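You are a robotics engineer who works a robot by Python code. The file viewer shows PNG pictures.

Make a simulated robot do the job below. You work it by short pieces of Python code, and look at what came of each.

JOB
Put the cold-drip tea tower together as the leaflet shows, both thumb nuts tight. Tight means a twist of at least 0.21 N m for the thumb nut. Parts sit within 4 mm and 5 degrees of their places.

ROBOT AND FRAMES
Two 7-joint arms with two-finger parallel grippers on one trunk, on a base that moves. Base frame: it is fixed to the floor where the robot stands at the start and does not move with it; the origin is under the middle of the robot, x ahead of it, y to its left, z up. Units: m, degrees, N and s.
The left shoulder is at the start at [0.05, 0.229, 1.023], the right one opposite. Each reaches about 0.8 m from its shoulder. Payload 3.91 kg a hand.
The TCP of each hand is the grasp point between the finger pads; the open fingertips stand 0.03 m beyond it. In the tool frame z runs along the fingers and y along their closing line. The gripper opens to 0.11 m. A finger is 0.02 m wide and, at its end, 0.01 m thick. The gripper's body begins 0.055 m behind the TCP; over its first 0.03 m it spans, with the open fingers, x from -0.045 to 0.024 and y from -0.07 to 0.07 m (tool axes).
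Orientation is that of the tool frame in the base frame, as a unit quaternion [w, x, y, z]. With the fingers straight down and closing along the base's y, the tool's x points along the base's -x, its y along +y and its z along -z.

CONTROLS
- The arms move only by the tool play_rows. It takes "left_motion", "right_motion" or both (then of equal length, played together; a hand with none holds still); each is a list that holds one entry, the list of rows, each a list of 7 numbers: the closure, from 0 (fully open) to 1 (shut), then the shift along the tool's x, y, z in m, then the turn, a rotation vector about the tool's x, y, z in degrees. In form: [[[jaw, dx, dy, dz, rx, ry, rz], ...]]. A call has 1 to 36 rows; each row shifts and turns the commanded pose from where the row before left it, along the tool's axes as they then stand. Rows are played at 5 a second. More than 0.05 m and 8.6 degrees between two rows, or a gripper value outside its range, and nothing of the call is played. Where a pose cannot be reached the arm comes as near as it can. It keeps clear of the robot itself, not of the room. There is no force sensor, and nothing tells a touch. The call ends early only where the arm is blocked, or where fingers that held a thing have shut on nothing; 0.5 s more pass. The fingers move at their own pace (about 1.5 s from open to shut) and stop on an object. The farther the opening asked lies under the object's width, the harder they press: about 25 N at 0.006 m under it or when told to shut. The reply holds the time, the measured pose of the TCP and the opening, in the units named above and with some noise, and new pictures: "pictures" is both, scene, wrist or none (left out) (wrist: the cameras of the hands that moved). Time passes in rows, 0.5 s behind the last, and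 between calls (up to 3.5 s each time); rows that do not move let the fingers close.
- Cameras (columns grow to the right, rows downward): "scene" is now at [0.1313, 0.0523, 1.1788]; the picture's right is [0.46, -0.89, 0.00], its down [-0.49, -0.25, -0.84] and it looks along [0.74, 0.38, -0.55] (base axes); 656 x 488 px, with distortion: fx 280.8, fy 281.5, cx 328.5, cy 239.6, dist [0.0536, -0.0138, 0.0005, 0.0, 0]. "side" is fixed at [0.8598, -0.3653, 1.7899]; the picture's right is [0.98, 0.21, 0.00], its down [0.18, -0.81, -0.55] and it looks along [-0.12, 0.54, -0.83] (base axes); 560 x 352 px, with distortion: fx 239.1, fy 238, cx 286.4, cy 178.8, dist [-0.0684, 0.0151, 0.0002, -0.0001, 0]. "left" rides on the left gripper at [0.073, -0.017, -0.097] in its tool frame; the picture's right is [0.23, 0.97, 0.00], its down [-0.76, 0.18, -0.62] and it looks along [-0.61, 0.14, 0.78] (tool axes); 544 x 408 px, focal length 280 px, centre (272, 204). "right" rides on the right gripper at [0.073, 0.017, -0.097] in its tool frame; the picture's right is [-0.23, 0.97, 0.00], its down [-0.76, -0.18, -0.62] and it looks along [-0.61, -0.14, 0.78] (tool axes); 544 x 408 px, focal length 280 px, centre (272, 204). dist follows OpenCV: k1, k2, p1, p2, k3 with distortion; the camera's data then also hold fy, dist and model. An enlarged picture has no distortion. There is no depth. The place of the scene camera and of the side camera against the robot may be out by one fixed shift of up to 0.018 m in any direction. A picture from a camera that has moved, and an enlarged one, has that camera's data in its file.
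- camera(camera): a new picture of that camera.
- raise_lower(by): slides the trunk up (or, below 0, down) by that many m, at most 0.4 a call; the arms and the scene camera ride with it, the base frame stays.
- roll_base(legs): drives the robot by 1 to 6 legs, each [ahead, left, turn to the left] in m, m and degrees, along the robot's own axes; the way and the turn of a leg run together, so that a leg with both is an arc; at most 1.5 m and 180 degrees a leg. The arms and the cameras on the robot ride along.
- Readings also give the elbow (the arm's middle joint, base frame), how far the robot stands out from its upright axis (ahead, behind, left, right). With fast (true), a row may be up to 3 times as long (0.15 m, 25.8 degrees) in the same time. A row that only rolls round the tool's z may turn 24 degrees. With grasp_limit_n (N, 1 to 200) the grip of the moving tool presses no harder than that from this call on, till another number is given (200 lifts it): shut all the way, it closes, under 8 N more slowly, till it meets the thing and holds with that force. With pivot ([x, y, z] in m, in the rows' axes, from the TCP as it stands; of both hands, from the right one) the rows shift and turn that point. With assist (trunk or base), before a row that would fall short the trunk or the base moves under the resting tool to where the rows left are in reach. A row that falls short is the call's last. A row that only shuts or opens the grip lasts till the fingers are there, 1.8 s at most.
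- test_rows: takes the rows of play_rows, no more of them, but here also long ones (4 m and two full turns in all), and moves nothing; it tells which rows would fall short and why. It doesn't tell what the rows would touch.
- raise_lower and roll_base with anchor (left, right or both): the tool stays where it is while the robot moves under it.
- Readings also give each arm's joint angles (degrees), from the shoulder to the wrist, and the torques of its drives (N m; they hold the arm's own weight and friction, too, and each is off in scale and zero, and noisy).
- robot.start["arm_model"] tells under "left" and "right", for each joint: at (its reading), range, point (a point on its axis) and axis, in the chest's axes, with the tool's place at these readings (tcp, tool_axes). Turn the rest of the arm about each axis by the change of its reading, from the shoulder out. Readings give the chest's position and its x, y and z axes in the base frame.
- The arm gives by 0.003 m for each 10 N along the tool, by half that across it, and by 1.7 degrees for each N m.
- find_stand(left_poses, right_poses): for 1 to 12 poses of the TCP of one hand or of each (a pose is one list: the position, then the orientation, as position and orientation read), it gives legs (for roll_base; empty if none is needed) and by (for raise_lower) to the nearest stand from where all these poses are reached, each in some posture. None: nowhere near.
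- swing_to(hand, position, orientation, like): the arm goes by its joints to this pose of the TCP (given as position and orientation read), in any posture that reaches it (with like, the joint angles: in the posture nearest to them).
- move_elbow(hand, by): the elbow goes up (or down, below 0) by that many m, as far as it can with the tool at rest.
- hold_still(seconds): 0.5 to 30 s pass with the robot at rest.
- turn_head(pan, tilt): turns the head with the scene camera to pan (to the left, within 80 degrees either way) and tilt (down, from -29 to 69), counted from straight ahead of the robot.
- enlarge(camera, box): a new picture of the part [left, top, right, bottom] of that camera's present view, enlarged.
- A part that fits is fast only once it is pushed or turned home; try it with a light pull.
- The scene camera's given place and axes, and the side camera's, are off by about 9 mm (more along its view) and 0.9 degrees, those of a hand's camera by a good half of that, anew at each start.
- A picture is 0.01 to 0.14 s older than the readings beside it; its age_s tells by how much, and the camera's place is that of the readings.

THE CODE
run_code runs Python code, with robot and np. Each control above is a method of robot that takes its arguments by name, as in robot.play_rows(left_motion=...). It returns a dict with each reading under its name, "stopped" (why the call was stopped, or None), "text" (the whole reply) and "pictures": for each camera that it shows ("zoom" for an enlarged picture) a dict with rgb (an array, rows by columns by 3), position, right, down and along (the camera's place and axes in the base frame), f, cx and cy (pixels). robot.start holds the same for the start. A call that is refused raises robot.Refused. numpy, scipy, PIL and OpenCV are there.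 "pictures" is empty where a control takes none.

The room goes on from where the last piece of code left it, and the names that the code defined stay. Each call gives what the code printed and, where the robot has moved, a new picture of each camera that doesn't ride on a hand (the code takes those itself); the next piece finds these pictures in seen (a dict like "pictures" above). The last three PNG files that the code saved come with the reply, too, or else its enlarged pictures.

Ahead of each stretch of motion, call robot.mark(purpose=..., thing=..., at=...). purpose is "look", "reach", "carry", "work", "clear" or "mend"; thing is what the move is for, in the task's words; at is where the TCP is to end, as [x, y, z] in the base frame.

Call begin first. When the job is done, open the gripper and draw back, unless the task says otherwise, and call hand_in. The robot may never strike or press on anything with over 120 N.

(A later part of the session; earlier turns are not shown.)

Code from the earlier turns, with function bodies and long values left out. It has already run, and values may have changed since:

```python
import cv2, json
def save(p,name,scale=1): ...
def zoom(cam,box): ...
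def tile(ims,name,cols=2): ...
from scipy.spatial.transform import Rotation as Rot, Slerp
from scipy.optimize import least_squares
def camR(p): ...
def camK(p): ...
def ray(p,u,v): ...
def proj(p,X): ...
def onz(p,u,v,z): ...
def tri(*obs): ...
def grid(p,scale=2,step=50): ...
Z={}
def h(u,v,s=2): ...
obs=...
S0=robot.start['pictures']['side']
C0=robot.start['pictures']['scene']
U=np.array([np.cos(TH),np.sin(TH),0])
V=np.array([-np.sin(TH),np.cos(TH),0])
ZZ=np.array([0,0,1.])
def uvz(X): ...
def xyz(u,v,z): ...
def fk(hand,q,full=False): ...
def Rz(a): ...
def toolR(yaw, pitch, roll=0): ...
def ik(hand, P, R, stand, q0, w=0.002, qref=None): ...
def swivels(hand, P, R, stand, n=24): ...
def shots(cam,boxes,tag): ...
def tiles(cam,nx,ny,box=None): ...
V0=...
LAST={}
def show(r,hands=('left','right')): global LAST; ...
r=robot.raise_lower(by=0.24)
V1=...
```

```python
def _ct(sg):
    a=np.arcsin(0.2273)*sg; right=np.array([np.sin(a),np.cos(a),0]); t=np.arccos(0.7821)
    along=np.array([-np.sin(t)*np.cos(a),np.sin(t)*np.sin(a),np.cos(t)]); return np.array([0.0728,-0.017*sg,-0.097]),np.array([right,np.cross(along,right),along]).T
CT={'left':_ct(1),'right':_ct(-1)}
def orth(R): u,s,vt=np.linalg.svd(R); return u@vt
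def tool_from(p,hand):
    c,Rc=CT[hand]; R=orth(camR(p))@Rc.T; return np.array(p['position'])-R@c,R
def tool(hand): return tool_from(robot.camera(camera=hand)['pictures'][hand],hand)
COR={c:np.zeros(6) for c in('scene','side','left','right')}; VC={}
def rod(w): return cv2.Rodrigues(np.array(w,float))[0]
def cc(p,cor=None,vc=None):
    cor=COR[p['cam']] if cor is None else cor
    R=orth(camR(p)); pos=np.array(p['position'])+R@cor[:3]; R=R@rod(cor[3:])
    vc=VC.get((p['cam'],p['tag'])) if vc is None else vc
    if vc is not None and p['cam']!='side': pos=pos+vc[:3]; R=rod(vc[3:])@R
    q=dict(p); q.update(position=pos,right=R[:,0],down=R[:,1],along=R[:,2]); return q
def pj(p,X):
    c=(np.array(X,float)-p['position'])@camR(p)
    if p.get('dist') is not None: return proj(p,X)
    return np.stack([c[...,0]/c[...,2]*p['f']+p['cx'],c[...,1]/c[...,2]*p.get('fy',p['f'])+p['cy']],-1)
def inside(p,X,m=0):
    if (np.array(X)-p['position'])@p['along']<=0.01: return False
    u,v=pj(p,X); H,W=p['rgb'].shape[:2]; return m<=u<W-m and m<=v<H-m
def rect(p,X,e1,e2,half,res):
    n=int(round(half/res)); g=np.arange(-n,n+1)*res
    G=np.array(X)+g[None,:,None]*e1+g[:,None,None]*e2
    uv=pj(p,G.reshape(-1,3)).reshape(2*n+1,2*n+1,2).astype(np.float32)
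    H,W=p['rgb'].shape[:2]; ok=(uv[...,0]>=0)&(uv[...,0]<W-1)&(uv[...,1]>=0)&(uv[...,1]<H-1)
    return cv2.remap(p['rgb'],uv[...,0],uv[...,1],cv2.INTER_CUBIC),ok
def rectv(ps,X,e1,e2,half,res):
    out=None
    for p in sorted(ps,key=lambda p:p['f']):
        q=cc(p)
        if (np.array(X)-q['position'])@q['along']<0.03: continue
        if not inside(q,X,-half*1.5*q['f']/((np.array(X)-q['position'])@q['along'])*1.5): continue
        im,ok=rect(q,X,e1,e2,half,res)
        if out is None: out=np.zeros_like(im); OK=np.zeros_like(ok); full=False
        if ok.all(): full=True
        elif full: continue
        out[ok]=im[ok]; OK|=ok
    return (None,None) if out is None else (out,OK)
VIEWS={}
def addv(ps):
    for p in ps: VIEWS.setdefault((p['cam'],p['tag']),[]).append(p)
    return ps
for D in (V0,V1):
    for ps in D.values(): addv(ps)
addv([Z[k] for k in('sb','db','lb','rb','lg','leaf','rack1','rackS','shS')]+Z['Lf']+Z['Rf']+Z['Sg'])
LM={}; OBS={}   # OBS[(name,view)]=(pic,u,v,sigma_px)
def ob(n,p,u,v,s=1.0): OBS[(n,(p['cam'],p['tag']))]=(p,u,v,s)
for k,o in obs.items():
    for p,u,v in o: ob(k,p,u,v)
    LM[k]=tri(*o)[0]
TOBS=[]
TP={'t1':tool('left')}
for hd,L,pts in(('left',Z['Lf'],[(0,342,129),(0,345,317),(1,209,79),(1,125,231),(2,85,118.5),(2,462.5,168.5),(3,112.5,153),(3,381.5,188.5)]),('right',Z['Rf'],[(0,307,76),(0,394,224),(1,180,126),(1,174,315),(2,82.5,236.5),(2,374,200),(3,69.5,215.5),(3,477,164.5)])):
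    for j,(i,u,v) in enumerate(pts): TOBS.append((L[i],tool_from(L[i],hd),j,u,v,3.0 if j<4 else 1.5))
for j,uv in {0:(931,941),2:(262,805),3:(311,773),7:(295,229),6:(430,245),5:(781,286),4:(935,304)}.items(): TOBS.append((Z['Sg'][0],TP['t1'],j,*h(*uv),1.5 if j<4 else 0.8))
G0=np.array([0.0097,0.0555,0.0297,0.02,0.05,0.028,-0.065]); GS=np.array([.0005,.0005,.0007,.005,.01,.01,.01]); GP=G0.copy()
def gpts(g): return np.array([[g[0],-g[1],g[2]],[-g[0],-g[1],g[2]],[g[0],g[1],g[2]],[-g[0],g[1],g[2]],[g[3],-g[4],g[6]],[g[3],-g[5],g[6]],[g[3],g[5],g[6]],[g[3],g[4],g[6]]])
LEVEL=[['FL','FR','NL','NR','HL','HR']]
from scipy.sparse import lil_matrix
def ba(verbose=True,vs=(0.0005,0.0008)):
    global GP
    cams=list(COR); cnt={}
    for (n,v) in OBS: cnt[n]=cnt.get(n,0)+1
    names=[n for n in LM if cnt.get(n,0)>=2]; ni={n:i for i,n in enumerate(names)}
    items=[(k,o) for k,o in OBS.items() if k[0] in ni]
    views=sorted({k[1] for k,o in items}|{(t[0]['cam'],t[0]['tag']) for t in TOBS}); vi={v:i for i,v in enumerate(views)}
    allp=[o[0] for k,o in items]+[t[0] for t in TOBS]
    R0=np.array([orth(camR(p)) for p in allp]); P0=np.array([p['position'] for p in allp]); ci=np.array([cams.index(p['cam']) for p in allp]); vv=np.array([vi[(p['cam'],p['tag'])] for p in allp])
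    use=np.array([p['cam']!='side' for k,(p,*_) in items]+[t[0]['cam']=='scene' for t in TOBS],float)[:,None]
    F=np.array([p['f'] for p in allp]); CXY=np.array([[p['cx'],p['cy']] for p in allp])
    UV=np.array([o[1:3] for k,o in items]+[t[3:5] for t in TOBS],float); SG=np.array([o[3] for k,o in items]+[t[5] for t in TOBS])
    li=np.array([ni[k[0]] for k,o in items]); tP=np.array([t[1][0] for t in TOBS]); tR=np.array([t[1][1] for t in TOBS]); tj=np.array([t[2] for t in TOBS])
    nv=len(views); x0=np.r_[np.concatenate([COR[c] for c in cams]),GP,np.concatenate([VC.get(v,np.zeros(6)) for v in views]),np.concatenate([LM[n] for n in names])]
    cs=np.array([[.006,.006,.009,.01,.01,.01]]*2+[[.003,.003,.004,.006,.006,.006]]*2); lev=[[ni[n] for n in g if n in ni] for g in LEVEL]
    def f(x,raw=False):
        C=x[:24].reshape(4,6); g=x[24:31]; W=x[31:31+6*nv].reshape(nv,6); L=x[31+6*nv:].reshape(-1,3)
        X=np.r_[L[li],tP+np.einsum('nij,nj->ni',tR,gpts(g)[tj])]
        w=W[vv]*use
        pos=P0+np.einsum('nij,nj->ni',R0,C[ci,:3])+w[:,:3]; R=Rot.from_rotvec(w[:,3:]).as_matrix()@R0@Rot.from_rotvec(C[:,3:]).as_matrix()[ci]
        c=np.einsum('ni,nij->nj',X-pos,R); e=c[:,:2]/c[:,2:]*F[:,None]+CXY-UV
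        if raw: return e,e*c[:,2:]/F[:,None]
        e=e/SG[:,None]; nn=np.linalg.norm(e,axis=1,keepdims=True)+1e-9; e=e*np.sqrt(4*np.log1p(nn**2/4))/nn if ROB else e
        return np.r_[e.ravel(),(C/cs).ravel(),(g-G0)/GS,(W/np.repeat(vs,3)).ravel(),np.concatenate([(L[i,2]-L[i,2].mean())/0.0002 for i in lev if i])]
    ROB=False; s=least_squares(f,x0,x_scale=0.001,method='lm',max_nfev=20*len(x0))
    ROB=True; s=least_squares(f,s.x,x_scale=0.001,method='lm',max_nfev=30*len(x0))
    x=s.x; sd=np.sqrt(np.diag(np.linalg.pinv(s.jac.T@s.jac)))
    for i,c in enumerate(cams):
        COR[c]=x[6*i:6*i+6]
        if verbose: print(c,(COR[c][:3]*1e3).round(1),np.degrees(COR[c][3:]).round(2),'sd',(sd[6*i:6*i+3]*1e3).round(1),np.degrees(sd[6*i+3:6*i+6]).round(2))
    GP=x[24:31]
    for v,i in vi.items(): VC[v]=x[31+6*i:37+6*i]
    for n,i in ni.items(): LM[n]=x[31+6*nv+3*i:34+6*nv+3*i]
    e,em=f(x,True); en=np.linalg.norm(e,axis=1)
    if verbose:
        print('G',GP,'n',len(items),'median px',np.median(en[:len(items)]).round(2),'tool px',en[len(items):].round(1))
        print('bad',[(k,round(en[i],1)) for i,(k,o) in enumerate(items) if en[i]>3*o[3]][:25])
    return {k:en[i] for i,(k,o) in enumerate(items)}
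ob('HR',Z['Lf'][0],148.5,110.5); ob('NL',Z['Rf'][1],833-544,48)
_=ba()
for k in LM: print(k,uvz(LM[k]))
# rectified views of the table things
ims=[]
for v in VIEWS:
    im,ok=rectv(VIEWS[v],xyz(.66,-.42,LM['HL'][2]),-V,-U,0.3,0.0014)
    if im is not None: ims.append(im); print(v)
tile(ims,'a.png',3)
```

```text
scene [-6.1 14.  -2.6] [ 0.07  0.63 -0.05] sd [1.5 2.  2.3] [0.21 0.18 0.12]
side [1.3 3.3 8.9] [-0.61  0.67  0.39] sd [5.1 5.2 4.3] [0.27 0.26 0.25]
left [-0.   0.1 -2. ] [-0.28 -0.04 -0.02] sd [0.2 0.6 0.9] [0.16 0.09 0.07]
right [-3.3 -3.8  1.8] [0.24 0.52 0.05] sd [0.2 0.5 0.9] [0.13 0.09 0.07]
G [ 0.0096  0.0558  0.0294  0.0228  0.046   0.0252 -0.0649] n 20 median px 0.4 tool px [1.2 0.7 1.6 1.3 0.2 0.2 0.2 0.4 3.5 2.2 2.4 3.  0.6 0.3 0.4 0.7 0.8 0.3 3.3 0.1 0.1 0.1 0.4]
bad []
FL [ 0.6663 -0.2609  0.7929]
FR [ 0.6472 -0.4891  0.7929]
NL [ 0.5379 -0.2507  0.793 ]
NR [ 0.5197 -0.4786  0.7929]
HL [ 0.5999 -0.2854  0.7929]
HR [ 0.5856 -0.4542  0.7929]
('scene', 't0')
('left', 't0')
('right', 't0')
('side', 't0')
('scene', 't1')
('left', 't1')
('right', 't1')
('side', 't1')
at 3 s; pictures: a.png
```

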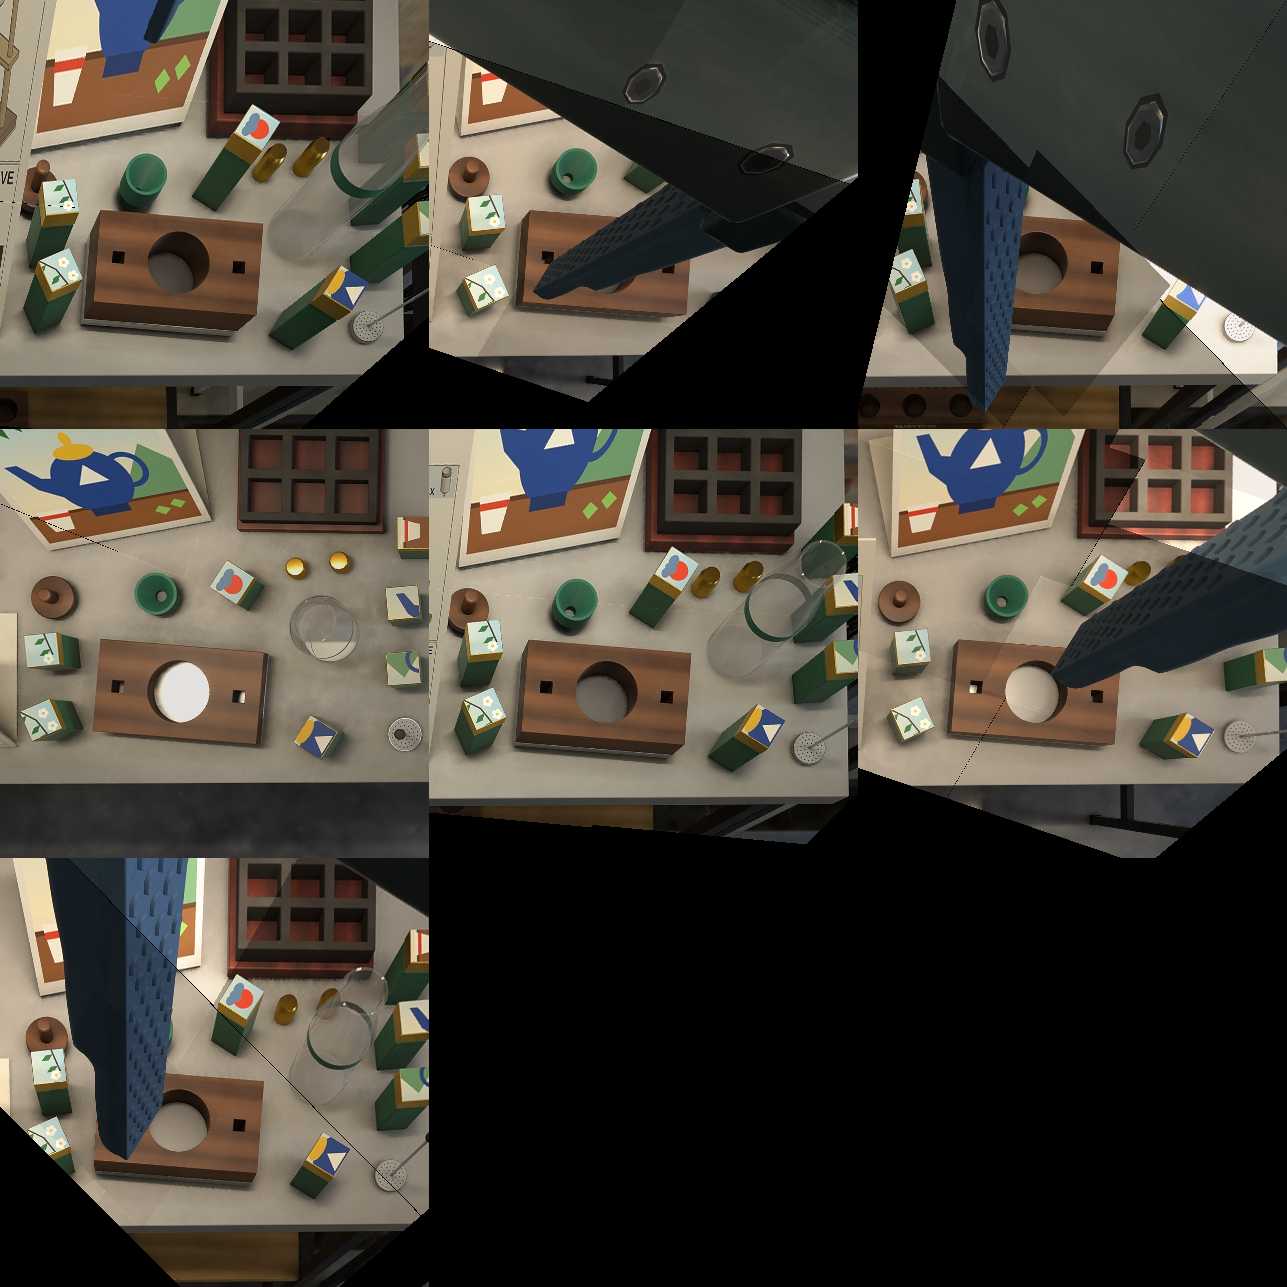

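```python
S0.update(cam='side',tag='t0'); C0.update(cam='scene',tag='t0')
def T3(*o): return tri(*[(cc(p),u,v) for p,u,v in o])
def OZ(p,u,v,z): return onz(cc(p),u,v,z)
TL,e=T3((Z['leaf'],*h(28,94)),(Z['rackS'],221,162)); print(uvz(TL),e)
TR,e=T3((Z['leaf'],*h(1238,34)),(Z['lg'],*h(845,453))); print(uvz(TR),e)
BL,e=T3((Z['leaf'],*h(90,942)),(C0,*h(266,638))); print(uvz(BL),e)
BR,e=T3((Z['leaf'],*h(1266,836)),(C0,*h(726,603)),(S0,*h(716,560,3))); print(uvz(BR),e)
cTR,e=T3((C0,*h(850,251)),(S0,*h(1068,535,3))); print(uvz(cTR),e)
cBR,e=T3((Z['sb'],*h(327,44)),(Z['db'],*h(1112,232))); print(uvz(cBR),e)
cBL=OZ(S0,*h(882,541,3),cBR[2]); print(uvz(cBL))
tin,e=T3((Z['sb'],*h(721,28)),(Z['db'],*h(1005,324))); print('tin?',uvz(tin),e)
tin,e=T3((Z['sb'],*h(721,28)),(Z['db'],*h(987,430))); print('tin?',uvz(tin),e)
tb,e=T3((Z['sb'],*h(657,248)),(Z['db'],*h(867,454))); print('table',uvz(tb),e)
PATCH={}
def addpatch(n,X,e1,e2,half,ref,res=0.0004):
    im,ok=rectv(VIEWS[ref],X,e1,e2,half,res)
    if im is None or not ok.all(): print('no ref',n); return
    p=bestpic(VIEWS[ref],X); PATCH[n]=(e1,e2,half,res,ref); LM[n]=np.array(X); ob(n,p,*pj(cc(p),X),0.5)
def bestpic(ps,X):
    c=[p for p in ps if p.get('dist') is None and inside(cc(p),X,-3)]
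    return max(c,key=lambda p:p['f']) if c else None
def gr(im): 
    g=cv2.cvtColor(im,cv2.COLOR_RGB2GRAY).astype(np.float32); return cv2.GaussianBlur(g,(0,0),1.5)
def match(n,v,search=0.008,thr=0.85):
    e1,e2,half,res,ref=PATCH[n]
    if v==ref: return
    p,u,w,_=OBS[(n,ref)]; o,d=ray(cc(p),u,w); nn=np.cross(e1,e2); Xr=o+d*((LM[n]-o)@nn)/(d@nn)
    T,_=rectv(VIEWS[ref],Xr,e1,e2,half,res)
    p=bestpic(VIEWS[v],LM[n])
    if p is None: return
    dv=cc(p)['position']-LM[n]
    if abs(dv@nn)/np.linalg.norm(dv)<0.25: return
    I,ok=rectv(VIEWS[v],LM[n],e1,e2,half+search,res)
    if I is None: return
    m=cv2.matchTemplate(gr(I),gr(T),cv2.TM_CCOEFF_NORMED); j,i=np.unravel_index(m.argmax(),m.shape)
    if m[j,i]<thr or min(i,j)==0 or max(i,j)==m.shape[0]-1: OBS.pop((n,v),None); return
    di=0.5*(m[j,i-1]-m[j,i+1])/(m[j,i-1]-2*m[j,i]+m[j,i+1]); dj=0.5*(m[j-1,i]-m[j+1,i])/(m[j-1,i]-2*m[j,i]+m[j+1,i]); c=(m.shape[0]-1)/2
    X=LM[n]+res*((i+di-c)*e1+(j+dj-c)*e2); ob(n,p,*pj(cc(p),X),0.5); return m[j,i]
def unit(a): return np.array(a)/np.linalg.norm(a)
e1=unit(TR-TL); e2=(BL+BR-TL-TR)/2; Hl=np.linalg.norm(e2); e2=unit(e2-e1*(e2@e1))
for i,a in enumerate((.1,.3,.5,.7,.9)):
    for j,b in enumerate((.14,.4,.6,.82)): addpatch(f'lf{i}{j}',TL+(TR-TL)*a+e2*Hl*b,e1,e2,0.025,('scene','t1'))
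f1=unit(cBR-cBL); f2=unit(cBR-cTR); f2=unit(f2-f1*(f2@f1))
for i,(a,b) in enumerate(((.2,.18),(.8,.16),(.5,.4),(.25,.8),(.78,.8),(.5,.88))): addpatch(f'cd{i}',cBL+(cBR-cBL)*a+(cTR-cBR)*b,f1,f2,0.022,('scene','t1'))
for i,uv in enumerate(((735,579),(795,562),(914,690),(795,822),(897,889),(963,861),(1035,843),(836,473),(808,416))): addpatch(f'tin{i}',OZ(S0,*h(*uv,3),tin[2]),-V,-U,0.014,('side','t0'))
for k in('HL','HR'): PATCH[k]=(-V,-U,0.014,0.0004,('scene','t0'))
addpatch('plg',OZ(S0,*h(829,920,3),tb[2]+0.003),-V,-U,0.028,('side','t0')); del PATCH['plg']
def matchall(vs=None,**k):
    for v in (vs or VIEWS):
        g=[n for n in PATCH if match(n,v,**k)]; print(v,len(g),end='; ')
    print()
matchall(search=0.012); E=ba()
matchall(search=0.005); E=ba()
for k in LM:
    if k[:2] not in('lf',): print(k,uvz(LM[k]))
print({v:((w[:3]*1e3).round(1),np.degrees(w[3:]).round(2)) for v,w in VC.items()})
```

```text
[0.6668 0.2982 1.0221] [0.0013 0.0013]
[ 0.6681 -0.125   1.0225] [0.0002 0.0002]
[0.512  0.2947 0.7674] [0.0017 0.0017]
[ 0.5224 -0.1212  0.7652] [0.0077 0.0056 0.0127]
[ 0.9759 -0.3806  0.9951] [0.0008 0.0008]
[ 0.8431 -0.4054  0.7628] [0. 0.]
[ 0.8035 -0.1685  0.7628]
tin? [ 0.7536 -0.4636  0.8284] [0.0193 0.0193]
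tin? [ 0.7482 -0.4818  0.8166] [0.0003 0.0003]
table [ 0.7112 -0.4577  0.7598] [0.0003 0.0003]
('scene', 't0') 28; ('left', 't0') 8; ('right', 't0') 1; ('side', 't0') 18; ('scene', 't1') 9; ('left', 't1') 22; ('right', 't1') 7; ('side', 't1') 4; 
scene [-6.8 15.7 -2.9] [ 0.25  0.73 -0.17] sd [0.6 1.  0.9] [0.09 0.07 0.06]
side [-0.5  5.2  4.9] [-0.47  0.78  0.1 ] sd [0.8 0.7 1.4] [0.01 0.02 0.09]
left [ 0.  -0.2 -2.2] [-0.39 -0.06 -0.04] sd [0.1 0.5 0.7] [0.09 0.06 0.06]
right [-3.3 -4.   1.6] [0.16 0.51 0.1 ] sd [0.1 0.5 0.7] [0.08 0.07 0.05]
G [ 0.0096  0.0559  0.0293  0.0229  0.046   0.0253 -0.0649] n 146 median px 0.12 tool px [1.  0.4 1.6 1.5 0.3 0.2 0.2 0.3 3.3 2.7 2.4 3.  0.3 0.5 0.4 0.3 1.5 0.4 3.3 0.3 0.3 0.1 0.4]
bad [(('lf01', ('scene', 't0')), np.float64(6.5)), (('tin5', ('scene', 't0')), np.float64(6.4))]
('scene', 't0') 28; ('left', 't0') 8; ('right', 't0') 1; ('side', 't0') 18; ('scene', 't1') 9; ('left', 't1') 22; ('right', 't1') 7; ('side', 't1') 3; 
scene [-6.9 15.7 -2.9] [ 0.24  0.73 -0.17] sd [0.6 1.  0.9] [0.1  0.08 0.06]
side [-0.9  5.1  5. ] [-0.48  0.8   0.1 ] sd [2.1 1.9 1.5] [0.1  0.11 0.09]
left [ 0.1 -0.2 -2.2] [-0.39 -0.06 -0.04] sd [0.2 0.5 0.7] [0.1  0.07 0.06]
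right [-3.3 -4.   1.6] [0.17 0.51 0.1 ] sd [0.1 0.5 0.7] [0.09 0.07 0.05]
G [ 0.0096  0.0559  0.0293  0.0229  0.046   0.0253 -0.0649] n 144 median px 0.1 tool px [1.1 0.4 1.5 1.5 0.3 0.2 0.2 0.3 3.3 2.8 2.4 3.  0.3 0.5 0.5 0.2 1.5 0.4 3.3 0.3 0.3 0.2 0.4]
bad [(('lf01', ('scene', 't0')), np.float64(6.3)), (('tin5', ('scene', 't0')), np.float64(6.1))]
FL [ 0.6671 -0.2613  0.7929]
FR [ 0.6484 -0.4905  0.7929]
NL [ 0.5384 -0.251   0.7929]
NR [ 0.5204 -0.4798  0.7928]
HL [ 0.6001 -0.286   0.7929]
HR [ 0.5866 -0.4554  0.7928]
cd0 [ 0.8321 -0.212   0.8093]
cd1 [ 0.8559 -0.3551  0.8028]
cd2 [ 0.8744 -0.2775  0.8593]
cd3 [ 0.916  -0.2081  0.9525]
cd4 [ 0.9396 -0.334   0.9515]
cd5 [ 0.9376 -0.2653  0.9706]
tin0 [ 0.5508 -0.1891  0.8184]
tin1 [ 0.6473 -0.1908  0.8179]
tin2 [ 0.7424 -0.4498  0.8174]
tin3 [ 0.53   -0.5645  0.8177]
tin4 [ 0.624  -0.6837  0.8172]
tin5 [ 0.7133 -0.6825  0.8172]
tin6 [ 0.8091 -0.6949  0.8167]
tin7 [ 0.7659 -0.0446  0.8166]
tin8 [ 2114610.7026  8064850.1938 -9013557.1633]
plg [ 0.5322 -0.6817  0.7628]
{('left', 't0'): (array([-0.2,  0.6,  0.1]), array([ 0.01,  0.01, -0.01])), ('left', 't1'): (array([0.1, 0.1, 0.3]), array([-0.  , -0.01,  0.02])), ('right', 't0'): (array([0.2, 0.1, 0.4]), array([ 0.01, -0.03,  0.  ])), ('right', 't1'): (array([-0. , -0.4, -0.2]), array([-0.03,  0.03, -0.02])), ('scene', 't0'): (array([-0.3, -0.1,  0. ]), array([ 0.  ,  0.01, -0.  ])), ('scene', 't1'): (array([ 0.3,  0.1, -0.1]), array([-0.  , -0.01, -0.  ])), ('side', 't0'): (array([0., 0., 0.]), array([0., 0., 0.])), ('side', 't1'): (array([0., 0., 0.]), array([0., 0., 0.]))}
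at 3 s; pictures: none, as the robot has not moved
```

```python
def drop(n):
    LM.pop(n,None); PATCH.pop(n,None)
    for k in [k for k in OBS if k[0]==n]: del OBS[k]
drop('tin8')
for k,e in E.items():
    if e>3: OBS.pop(k,None)
Z['tipS']=shots('side',[[225,33,305,83]],'t1')[0]
p=bestpic(VIEWS[('scene','t0')],xyz(.81,.45,1.15)); Z['tipC']=p
p2=bestpic(VIEWS[('left','t1')],xyz(.88,.26,.79)); Z['shL']=shots('left',[[410,95,544,195]],'t1')[0]; addv([Z['shL']])
tile([cv2.resize(x['rgb'],None,fx=2,fy=2,interpolation=cv2.INTER_CUBIC)[:,a:a+700] for x,a in ((Z['tipS'],200),(Z['tipC'],0))],'a.png')
save(Z['rackS'],'b.png',2)
ims=[rectv(VIEWS[v],xyz(.88,.26,z),-V,-U,0.15,0.0005)[0] for z in (0.785,0.795) for v in (('side','t1'),('left','t1'))]
tile(ims,'c.png')
```

```text
at 3 s; pictures: a.png, b.png, c.png
```

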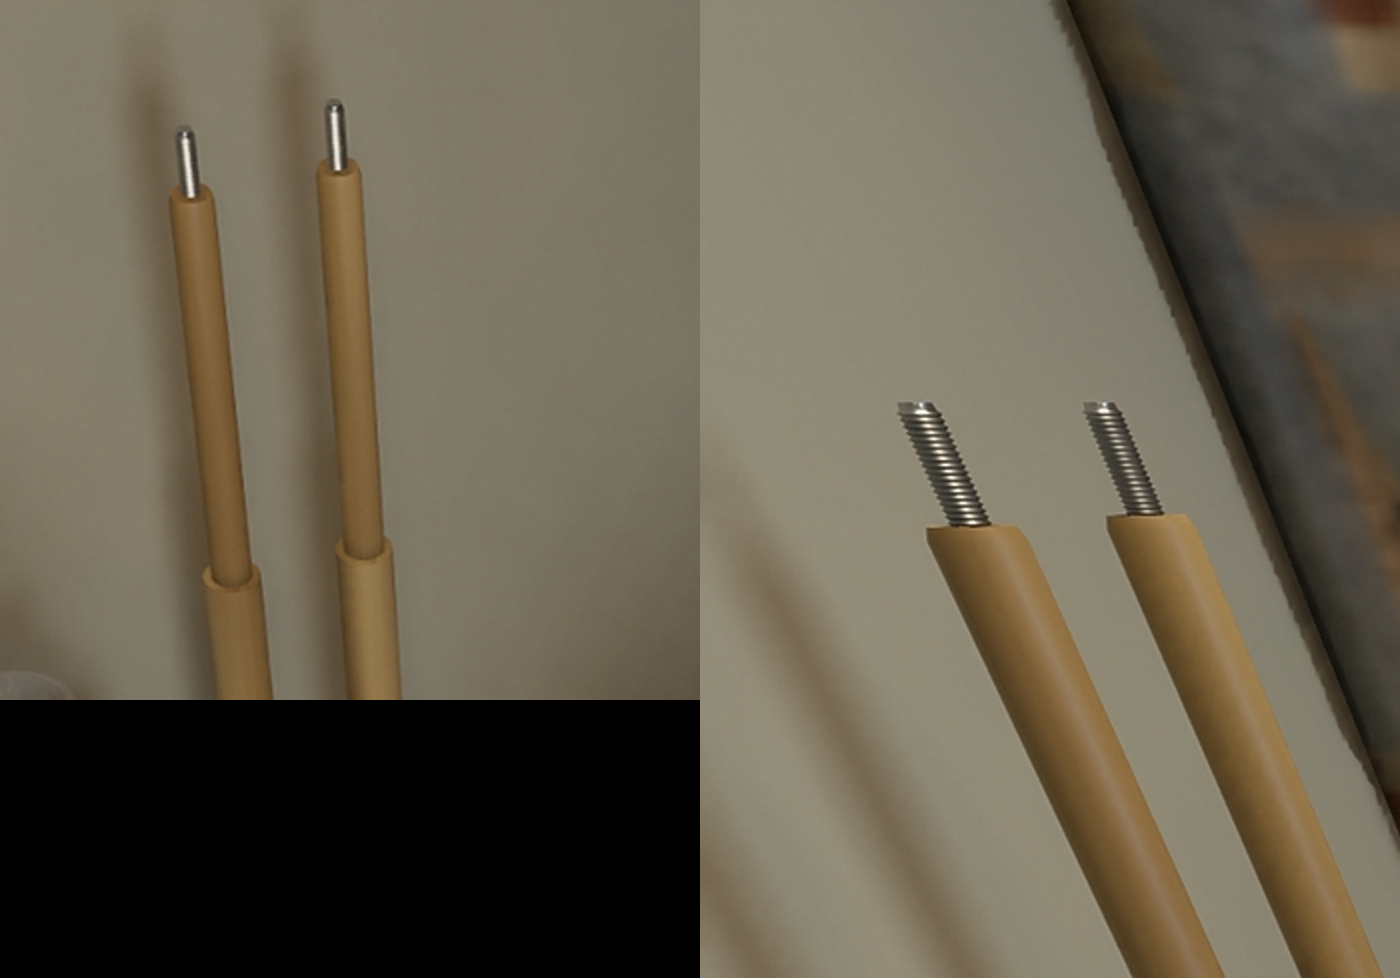

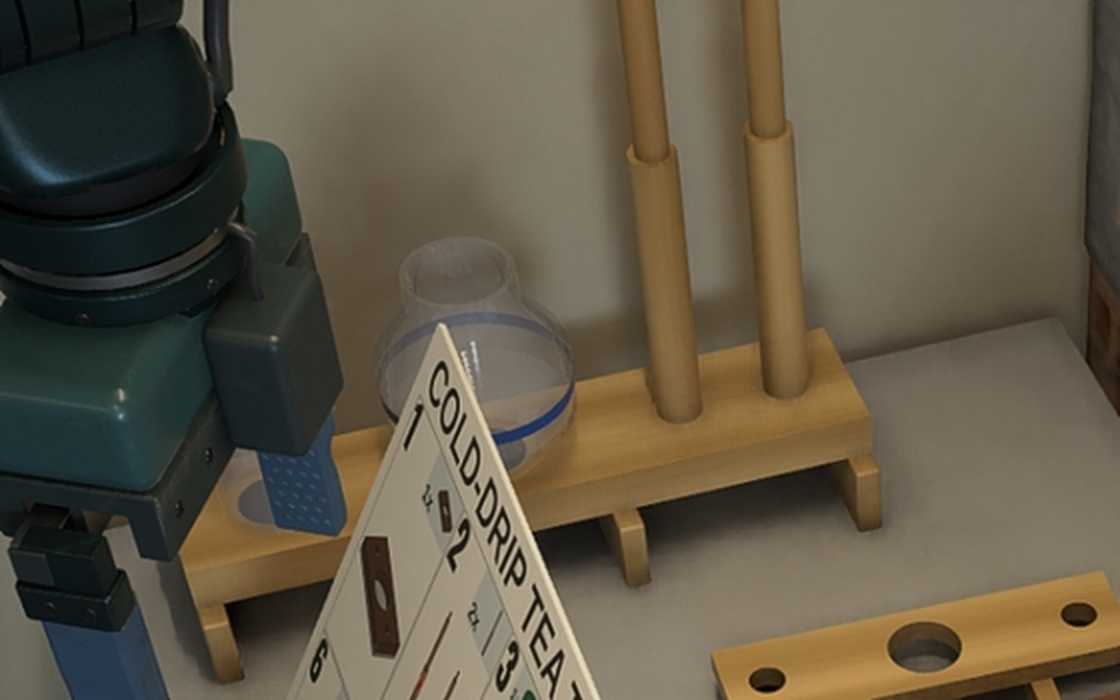

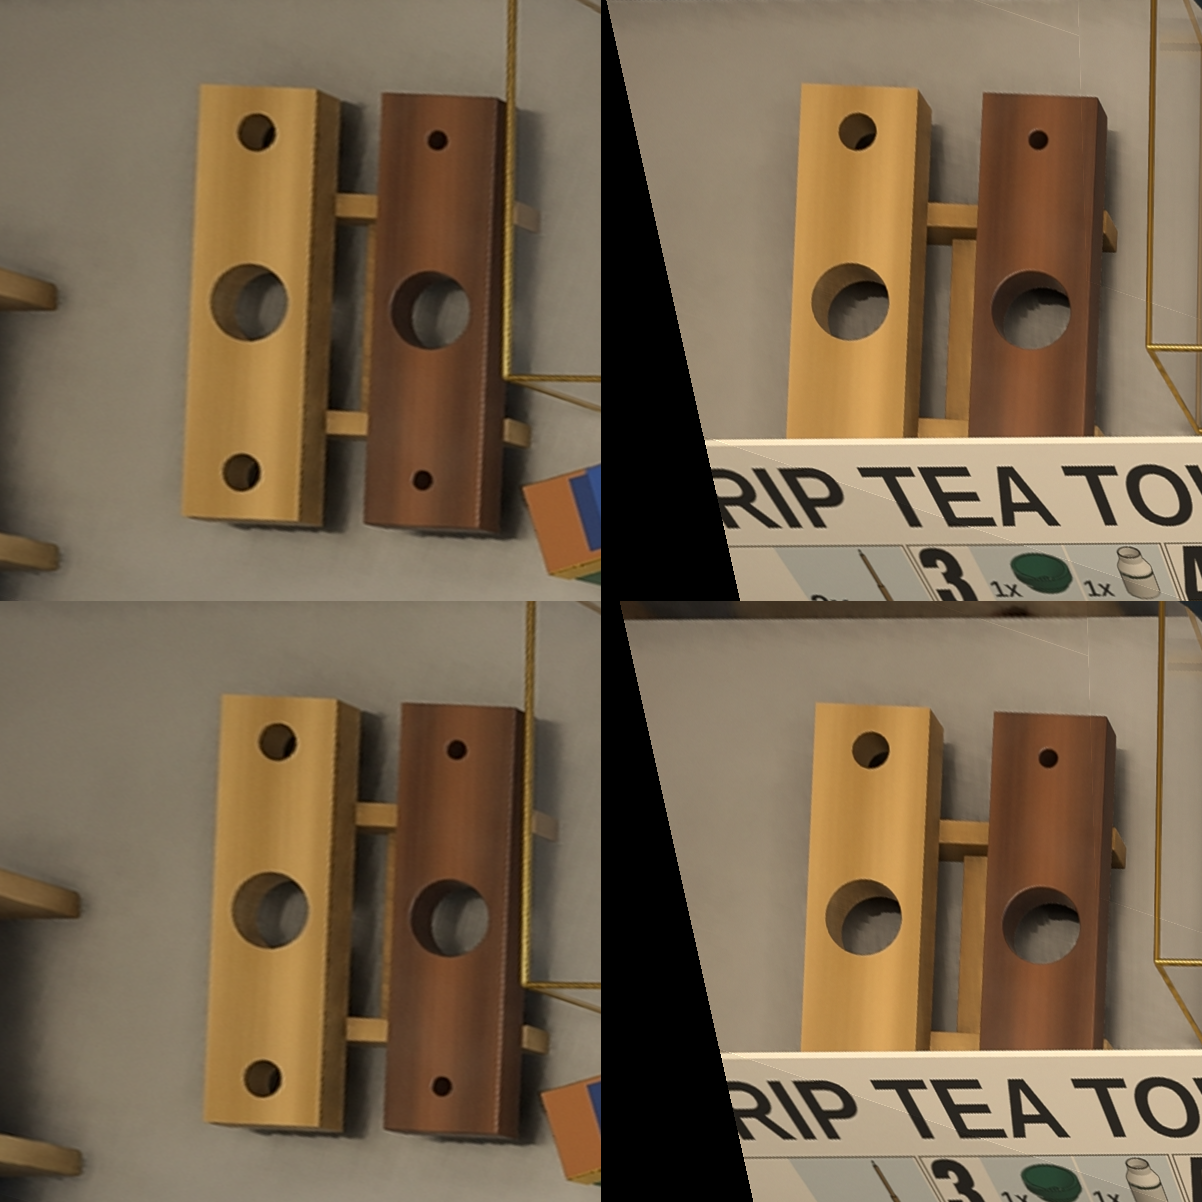

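```python
addv([Z['tipS']])
def LMK(n,*o,s=0.7):
    X,e=T3(*o); LM[n]=X
    for p,u,v in o: ob(n,p,u,v,s)
    print(n,uvz(X),e.round(4)); return X
LMK('p1tip',(Z['tipS'],*h(383.5,130)),(Z['tipC'],*h(217,402)))
LMK('p2tip',(Z['tipS'],*h(534.5,103)),(Z['tipC'],*h(400,402)))
LMK('p1top',(Z['tipS'],*h(391,197)),(Z['tipC'],*h(272,526)),s=1.2)
LMK('p2top',(Z['tipS'],*h(538,170)),(Z['tipC'],*h(447,515)),s=1.2)
LMK('rkNR',(Z['rackS'],*h(188,573)),(Z['rack1'],285,416),s=1)
zr=LM['rkNR'][2]
for uv in ((680,407),(786,384),(873,417),(823,328)): print(uvz(OZ(Z['rackS'],*h(*uv),zr)))
for uv in ((402,125),(430,82),(265,347),(148,425),(345,218)): print('sc',uvz(OZ(Z['rack1'],*uv,zr)))
def onv(p,u,v,X):
    # height where the ray passes the vertical line through X, and the miss
    o,d=ray(cc(p),u,v); t=((X-o)[:2]@d[:2])/(d[:2]@d[:2]); return o+t*d
print('shoulder',uvz(onv(Z['tipS'],*h(431,579),LM['p1top'])),uvz(onv(Z['tipS'],*h(564,551),LM['p2top'])))
for a,b in (((370,203),(415,199)),((402,581),(461,577)),((374,140),(394,139))): print('w',np.linalg.norm(onv(Z['tipS'],*h(*a),LM['p1top'])-onv(Z['tipS'],*h(*b),LM['p1top'])))
for i,(u,v) in enumerate(((.964,.282),(.879,.2855),(.794,.29),(.960,.1912),(.8748,.195),(.79,.199))): addpatch(f'sh{i}',xyz(u,v,.785),-V,-U,0.026 if i in(1,4) else 0.016,('side','t1'))
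drop('sh1');drop('sh4')
matchall([('left','t1')],search=0.004); E=ba()
for k in ('p1tip','p2tip','p1top','p2top','rkNR','sh0','sh3','HL','HR'): print(k,uvz(LM[k]))
print('wall',uvz(OZ(S0,*h(650,535,3),0)),uvz(OZ(Z['rackS'],*h(1057,318),0.76)))
```

```text
p1tip [0.8015 0.4616 1.1607] [0. 0.]
p2tip [0.8622 0.4627 1.1605] [0.0001 0.0001]
p1top [0.8013 0.4616 1.1362] [0.0006 0.0006]
p2top [0.8613 0.4621 1.1361] [0.0005 0.0005]
rkNR [0.5273 0.4211 0.8234] [0.0009 0.0009]
[0.802  0.4657 0.8234]
[0.8618 0.4653 0.8234]
[0.8976 0.4234 0.8234]
[0.8956 0.5047 0.8234]
sc [0.8082 0.4689 0.8234]
sc [0.868  0.4694 0.8234]
sc [0.5813 0.462  0.8234]
sc [0.5277 0.5041 0.8234]
sc [0.6989 0.4653 0.8234]
shoulder [0.8007 0.4617 0.9734] [0.8611 0.4621 0.9736]
w 0.0175759963148248
w 0.02551358441001623
w 0.007651694726464503
('left', 't1') 24; 
scene [-6.9 15.6 -2.8] [ 0.24  0.74 -0.17] sd [0.6 1.  0.9] [0.1  0.08 0.06]
side [-1.   5.4  4.9] [-0.47  0.8   0.1 ] sd [1.9 1.3 1.5] [0.07 0.1  0.09]
left [ 0.1 -0.2 -2.2] [-0.39 -0.07 -0.04] sd [0.2 0.5 0.7] [0.1  0.07 0.06]
right [-3.3 -4.   1.7] [0.17 0.51 0.1 ] sd [0.1 0.5 0.7] [0.09 0.07 0.05]
G [ 0.0096  0.0559  0.0293  0.0229  0.046   0.0253 -0.0649] n 156 median px 0.11 tool px [1.1 0.3 1.5 1.5 0.3 0.2 0.2 0.3 3.3 2.8 2.4 3.  0.3 0.5 0.5 0.2 1.5 0.4 3.3 0.3 0.3 0.2 0.4]
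bad []
p1tip [0.8015 0.4614 1.1607]
p2tip [0.8621 0.4625 1.1604]
p1top [0.8011 0.4616 1.1364]
p2top [0.8611 0.4621 1.1363]
rkNR [0.527  0.4205 0.8234]
sh0 [0.9638 0.2816 0.7856]
sh3 [0.9599 0.1911 0.7852]
HL [ 0.6001 -0.286   0.7929]
HR [ 0.5866 -0.4554  0.7928]
wall [0.3646 0.5334 0.    ] [1.0533 0.5521 0.76  ]
at 3 s; pictures: none, as the robot has not moved
```

```python
def J(gap): return float(np.clip(1-gap/0.11,0,1))
def plan(P0,R0,g0,wps,v=0.04,w=7.5,blend=0.05,acc=0.3):
    # wps: (P,R,gap[,speed]) ; returns poses, one for each row, on a rounded path with eased ends
    Ps=[np.array(P0)]+[np.array(x[0],float) for x in wps]; Rs=[R0]+[x[1] for x in wps]; gs=[g0]+[x[2] for x in wps]; sp=[x[3] if len(x)>3 else v for x in wps]
    n=len(wps); s=np.linspace(0,n,n*400+1); i=np.minimum(s.astype(int),n-1); t=s-i; Ps=np.array(Ps)
    P=Ps[i]+(Ps[i+1]-Ps[i])*t[:,None]; L=np.linalg.norm(np.diff(Ps,axis=0),axis=1)
    for k in range(1,n):
        b=min(blend,L[k-1]*.5,L[k]*.5)
        if b<1e-4: continue
        a0=b/L[k-1]; a1=b/L[k]; m=(s>=k-a0)&(s<=k+a1); tt=np.where(s[m]<k,0.5+0.5*(s[m]-k)/a0,0.5+0.5*(s[m]-k)/a1)[:,None]
        A=Ps[k]+(Ps[k-1]-Ps[k])*a0; B=Ps[k]+(Ps[k+1]-Ps[k])*a1; P[m]=(1-tt)**2*A+2*tt*(1-tt)*Ps[k]+tt**2*B
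    RR=Slerp(np.arange(n+1),Rot.from_matrix(Rs))(s); g=np.interp(s,np.arange(n+1),gs)
    dl=np.linalg.norm(np.diff(P,axis=0),axis=1); da=np.degrees((RR[:-1].inv()*RR[1:]).magnitude())
    d=np.maximum(np.maximum(dl/v,da/w),1e-7); lim=np.minimum(1,d/np.maximum(dl/np.array(sp)[i[:-1]],1e-9))
    vel=np.r_[0,np.minimum(lim[:-1],lim[1:]),0]
    for k in range(len(d)): vel[k+1]=min(vel[k+1],np.sqrt(vel[k]**2+2*acc*d[k]))
    for k in range(len(d)-1,-1,-1): vel[k]=min(vel[k],np.sqrt(vel[k+1]**2+2*acc*d[k]))
    T=np.r_[0,np.cumsum(2*d/(vel[:-1]+vel[1:]))]; N=int(np.ceil(T[-1])); ss=np.interp(np.arange(1,N+1)/N*T[-1],T,s)
    Rm=Slerp(np.arange(n+1),Rot.from_matrix(Rs))(np.clip(ss,0,n)).as_matrix()
    return [(np.array([np.interp(x,s,P[:,k]) for k in range(3)]),Rm[j],np.interp(x,s,g)) for j,x in enumerate(ss)]
def torows(P0,R0,poses):
    rows=[]
    for P,R,g in poses:
        rows.append([J(g)]+[float(x) for x in R0.T@(P-P0)]+[float(x) for x in Rot.from_matrix(R0.T@R).as_rotvec(degrees=True)]); P0,R0=P,R
    return rows
GAP={'left':0.11,'right':0.11}; LOG=[]
def mkrows(hand,wps,**k):
    P0,R0=tool(hand); return torows(P0,R0,plan(P0,R0,GAP[hand],wps,**k))
def play(rows,quiet=False,**k):
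    n=max(len(r) for r in rows.values())
    rows={hd:r+[[r[-1][0],0,0,0,0,0,0]]*(n-len(r)) for hd,r in rows.items()}
    for a in range(0,n,36):
        r=robot.play_rows(**{hd+'_motion':[x[a:a+36]] for hd,x in rows.items()},**k); LOG.append(r)
        for hd,x in rows.items(): GAP[hd]=0.11*(1-x[a:a+36][-1][0])
        if r['stopped'] or 'short' in r['text']: print(r['text']); break
    if not quiet: show(r,tuple(rows))
    else: globals()['LAST']=r
    return r
def test(hand,wps,**k):
    rows=mkrows(hand,wps,**k); n=len(rows)
    if n>36: rows=mkrows(hand,[w[:3] for w in wps],v=0.08,w=15)
    t=robot.test_rows(**{hand+'_motion':[rows]})['text']; print(n,'rows:',t); return t.startswith('every row is in reach')
def go(hand,wps,lim=None,quiet=False,**k):
    if not test(hand,wps,**k): raise Exception('not in reach')
    r=play({hand:mkrows(hand,wps,**k)},quiet=quiet,**({'grasp_limit_n':lim} if lim else {}))
    P,R=tool(hand); print('  at',uvz(P),'err mm',(uvz(P-wps[-1][0])*1e3).round(1),'deg',uvz(Rot.from_matrix(R@wps[-1][1].T).as_rotvec(degrees=True)).round(2))
    if r['stopped']: raise Exception('stopped')
    return r
def grip(hand,gap,lim=None,n=1): return play({hand:[[J(gap),0,0,0,0,0,0]]*n},**({'grasp_limit_n':lim} if lim else {}))
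def mark(p,t,at): robot.mark(purpose=p,thing=t,at=[float(x) for x in at])
def leg(u,v,hd):
    x,y,a=LAST['robot x, y, heading']; d=Rz(a).T@(xyz(u,v,0)-[x,y,0]); t=np.radians(hd+32-a)
    if abs(t)>1e-6: d=Rz(-np.degrees(t)/2)@d*(t/2)/np.sin(t/2)
    return [float(d[0]),float(d[1]),float(np.degrees(t))]
def stand(u,v,hd,**k):
    r=robot.roll_base(legs=[leg(u,v,hd)],**k); show(r); x,y,a=r['robot x, y, heading']; print('stand',uvz([x,y,0])[:2],a-32)
    if r['stopped']: print(r['text']); raise Exception('stopped')
    return r
mark('reach','post',xyz(.801,.4616,1.06))
r=stand(0.17,-0.05,-25); print(r['text'])
def calview(cam,tag,names=None,size=None):
    # enlarge the parts of the view that hold known patches, and match them
    p0=robot.camera(camera=cam)['pictures'][cam]; p0.update(cam=cam,tag=tag); H,W=p0['rgb'].shape[:2]; n=4 if cam=='scene' else 3; need=set()
    for k in (names or PATCH):
        if inside(cc(p0),LM[k],3) and unit(LM[k]-p0['position'])@p0['along']>0.5: u,v=pj(cc(p0),LM[k]); need.add((int(u/W*n),int(v/H*n)))
    bs=[[max(0,int(W*(i-.12)/n)),max(0,int(H*(j-.12)/n)),min(W,int(W*(i+1.12)/n)),min(H,int(H*(j+1.12)/n))] for i,j in need]
    if bs: addv(shots(cam,bs,tag)); matchall([(cam,tag)],search=0.008)
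    e=[(k[0],(np.array(o[1:3])-pj(cc(o[0]),LM[k[0]]))/o[0]['f']*np.linalg.norm(LM[k[0]]-o[0]['position'])*1e3) for k,o in OBS.items() if k[1]==(cam,tag)]
    if e: print(cam,'median image offset mm',np.median([x[1] for x in e],0).round(2),'spread',np.std([x[1] for x in e],0).round(2))
    return p0
ps=[calview(c,'t2') for c in('scene','left','right')]
tile(ps[1:],'a.png')
```

```text
t 5.3 stopped: None base [0.1764, 0.0482, 6.9] chest [0.1761, 0.0482, 1.2648] out [0.567, 0.295, 0.441, 0.497]
  left uvz [ 0.7218 -0.1045  1.2586] gap 0.11 q [100.4, 30.4, -71.5, 75.8, 93.4, -115.1, 47.6] elbow [0.619 0.147 1.319] tq [17.22, 0.09, 3.69, -1.08, -0.04, 0.03, 0.09]
  right uvz [ 0.4387 -0.3741  1.2822] gap 0.11 q [106.3, 43.7, -69.7, 108.4, -66.9, 115.1, -107.9] elbow [ 0.242 -0.56   1.338] tq [8.93, -0.91, 4.62, -2.23, 0.0, 0.13, 0.02]
stand [ 0.1751 -0.0526] -25.1
time: 5.3
left_position: [0.6675, 0.2939, 1.2586]
left_orientation: [0.0, -0.062, 0.998, -0.001]
left_finger_gap: 0.11
left_joint angles: [100.4, 30.4, -71.5, 75.8, 93.4, -115.1, 47.6]
left_joint torques: [17.22, 0.09, 3.69, -1.08, -0.04, 0.03, 0.09]
left_elbow: [0.4473, 0.4528, 1.319]
right_position: [0.5703, -0.0848, 1.2822]
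right_orientation: [0.0, -0.061, 0.998, 0.0]
right_finger_gap: 0.11
right_joint angles: [106.3, 43.7, -69.7, 108.4, -66.9, 115.1, -107.9]
right_joint torques: [8.93, -0.91, 4.62, -2.23, 0.0, 0.13, 0.02]
right_elbow: [0.5022, -0.3468, 1.338]
trunk travel left (down, up): [-0.484, 0.019]
robot x, y, heading: [0.1764, 0.0482, 6.9]
stands out: [0.567, 0.295, 0.441, 0.497]
chest position: [0.1761, 0.0482, 1.2648]
chest axes: [[0.9925, 0.1225, -0.0004], [-0.1225, 0.9925, -0.0003], [0.0004, 0.0003, 1.0]]
head pan, tilt: [27.1, 33.3]
('scene', 't2') 36; 
scene median image offset mm [ 0.31 -0.09] spread [0.25 0.14]
('left', 't2') 12; 
left median image offset mm [-0.75  0.16] spread [0.35 0.45]
('right', 't2') 9; 
right median image offset mm [ 0.06 -0.14] spread [0.2  0.55]
at 5 s; pictures: scene, side, a.png
```

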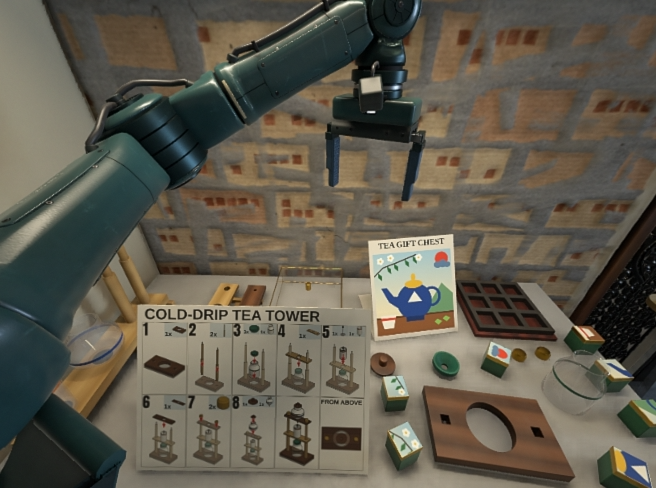

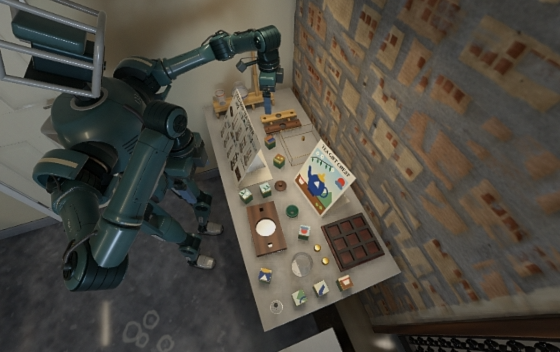

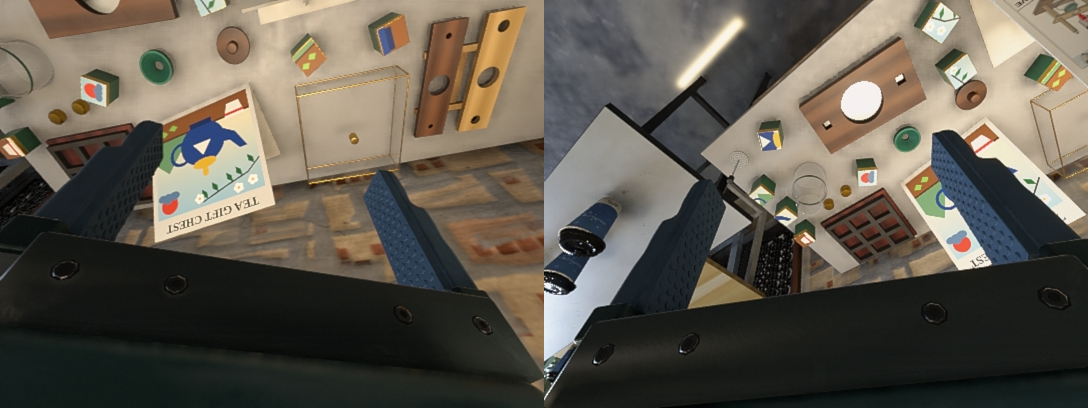

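```python
def look(cam,X,half,tag,keep=False,minpx=None):
    p0=robot.camera(camera=cam)['pictures'][cam]; p0.update(cam=cam,tag=tag); q=cc(p0); H,W=p0['rgb'].shape[:2]
    X=np.array(X); pts=np.array([pj(q,X+half*s*q[k]) for k in('right','down') for s in(-1,1)]); c=pj(q,X)
    hw=max(np.ptp(pts[:,0])/2,np.ptp(pts[:,1])/2*W/H,minpx or W/12); hw=min(hw,W/2); hh=hw*H/W
    c=np.clip(c,[hw,hh],[W-hw,H-hh]); p=shots(cam,[[int(c[0]-hw),int(c[1]-hh),int(c[0]+hw),int(c[1]+hh)]],tag)[0]
    if keep: addv([p])
    return p
things={'carafe':(xyz(.68,-.575,.815),.075),'funnel':(xyz(.728,-.335,.775),.04),'nuts':(xyz(.78,-.555,.77),.05),'plunger':(xyz(.532,-.682,.81),.06),'lid':(xyz(.72,-.185,.78),.04),'base':(xyz(.593,-.37,.79),.1)}
TP2={(k,c):look(c,X,hf,'t2',True) for k,(X,hf) in things.items() for c in('scene','right','side')}
for k in('funnel','lid','nuts'): TP2[(k,'left')]=look('left',*things[k],'t2',True)
E=ba()
P1=LM['p1top']*[1,1,0]; P2=LM['p2top']*[1,1,0]
Rp=toolR(30,30); G1=P1+ZZ*1.07-0.008*Rp[:,2]
pre=G1-0.07*Rp[:,2]
mark('reach','post',G1)
r=go('left',[(xyz(.70,.36,1.17),toolR(24,34),0.06),(pre,Rp,0.06)],blend=0.06)
ps=[calview(c,'t3') for c in('left',)]
tile([ps[0],look('side',G1,0.13,'t3')],'a.png')
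```

```text
scene [-6.9 15.7 -2.6] [ 0.25  0.73 -0.15] sd [0.5 0.8 0.8] [0.07 0.07 0.05]
side [-1.2  5.5  5.2] [-0.46  0.82  0.11] sd [1.6 1.2 1.2] [0.06 0.09 0.07]
left [ 0.  -0.1 -2.1] [-0.38 -0.04 -0.04] sd [0.1 0.5 0.7] [0.08 0.06 0.05]
right [-3.4 -4.   1.7] [0.17 0.52 0.09] sd [0.1 0.5 0.7] [0.08 0.06 0.05]
G [ 0.0096  0.0558  0.0293  0.0229  0.046   0.0253 -0.0649] n 216 median px 0.1 tool px [0.9 0.6 1.8 1.6 0.3 0.2 0.2 0.2 3.2 2.7 2.2 2.8 0.4 0.3 0.3 0.3 1.4 0.4 3.2 0.3 0.3 0.1 0.4]
bad []
18 rows: every row is in reach
t 9.2 stopped: None base [0.1769, 0.0483, 6.9] chest [0.1763, 0.0475, 1.2644] out [0.421, 0.295, 0.722, 0.498]
  left uvz [0.7405 0.427  1.1091] gap 0.0597 q [109.5, 120.8, -112.2, 116.0, 24.8, -57.8, 69.1] elbow [0.313 0.438 1.21 ] tq [1.55, -2.44, 4.62, 0.67, -0.66, 0.41, 0.09]
  at [0.7416 0.4261 1.1086] err mm [-1.2 -1.6 -0.4] deg [0.09 0.05 0.09]
at 9 s; pictures: scene, side, a.png
```

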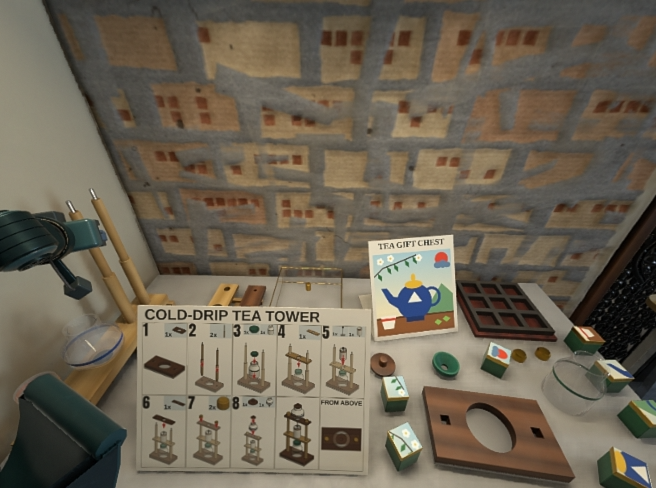

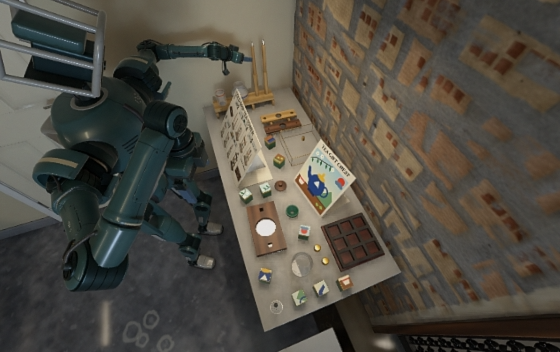

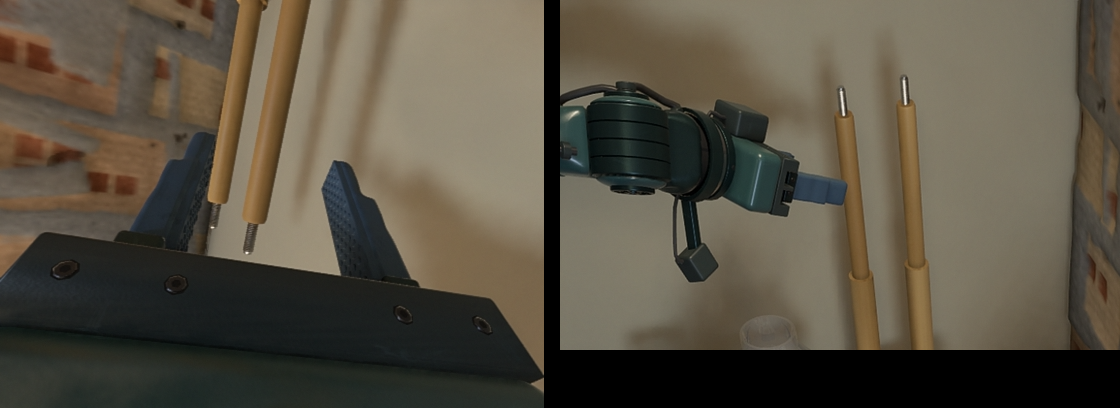

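```python
def circ(C,r,ax=ZZ,n=48):
    ax=unit(ax); a=unit(np.cross(ax,[1,0.1,0.03])); b=np.cross(ax,a); t=np.linspace(0,2*np.pi,n+1)[:,None]; return np.array(C)+r*(np.cos(t)*a+np.sin(t)*b)
def over(p,curves,s=2,col=(255,0,0),dots=True,gain=1):
    q=cc(p); im=cv2.resize(p['rgb'],None,fx=s,fy=s,interpolation=cv2.INTER_CUBIC)
    if gain!=1: im=np.clip(255*(im/255.)**(1/gain),0,255).astype(np.uint8)
    for c in curves:
        uv=(np.atleast_2d(pj(q,np.atleast_2d(c)))+.5)*s-.5
        for x in uv:
            if np.abs(x).max()<1e4: cv2.circle(im,(int(x[0]*16),int(x[1]*16)),(32 if len(uv)==1 else 12),col,-1,cv2.LINE_AA,4)
    return im
def seg(a,b,n=12): return np.linspace(a,b,n)
def cylsil(p,A,B,r):
    q=cc(p); n=unit(np.cross(B-A,A-q['position'])); return [seg(A+s*r*n,B+s*r*n) for s in(-1,1)]+[circ(A,r,B-A,24),circ(B,r,B-A,24)]
def postm(p,foot,ax=ZZ): return cylsil(p,foot,foot+.15*ax,.0125)+cylsil(p,foot+.15*ax,foot+.313*ax,.0087)+cylsil(p,foot+.313*ax,foot+.337*ax,.004)
pl=look('left',P1+ZZ*1.08,0.1,'t3',True); pc=look('scene',P1+ZZ*1.08,0.1,'t3',True)
calview('scene','t3')
tile([over(p,postm(p,P1+ZZ*.8234)+postm(p,P2+ZZ*.8234))[:,300:1000] for p in(pl,pc)],'a.png')
Z['gside']=look('side',tool('left')[0]-0.07*Rp[:,2]-0.02*ZZ,0.09,'t3'); TP['t3']=tool('left')
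P,R=TP['t3']
ims=[rect(cc(Z['gside']),P+R@[0.03,y,-0.08],R[:,2],R[:,0],0.125,0.0004)[0] for y in(-0.02,0)]
tile(ims,'b.png')
TP2[('globe','scene')]=look('scene',xyz(.70,.463,.88),0.07,'t3',True);TP2[('globe','side')]=look('side',xyz(.70,.463,.88),0.07,'t3',True);TP2[('cyl','side')]=look('side',xyz(.58,.463,.87),0.07,'t3',True)
```

```text
('scene', 't3') 36; 
scene median image offset mm [ 0.25 -0.1 ] spread [0.28 0.12]
at 9 s; pictures: a.png, b.png
```

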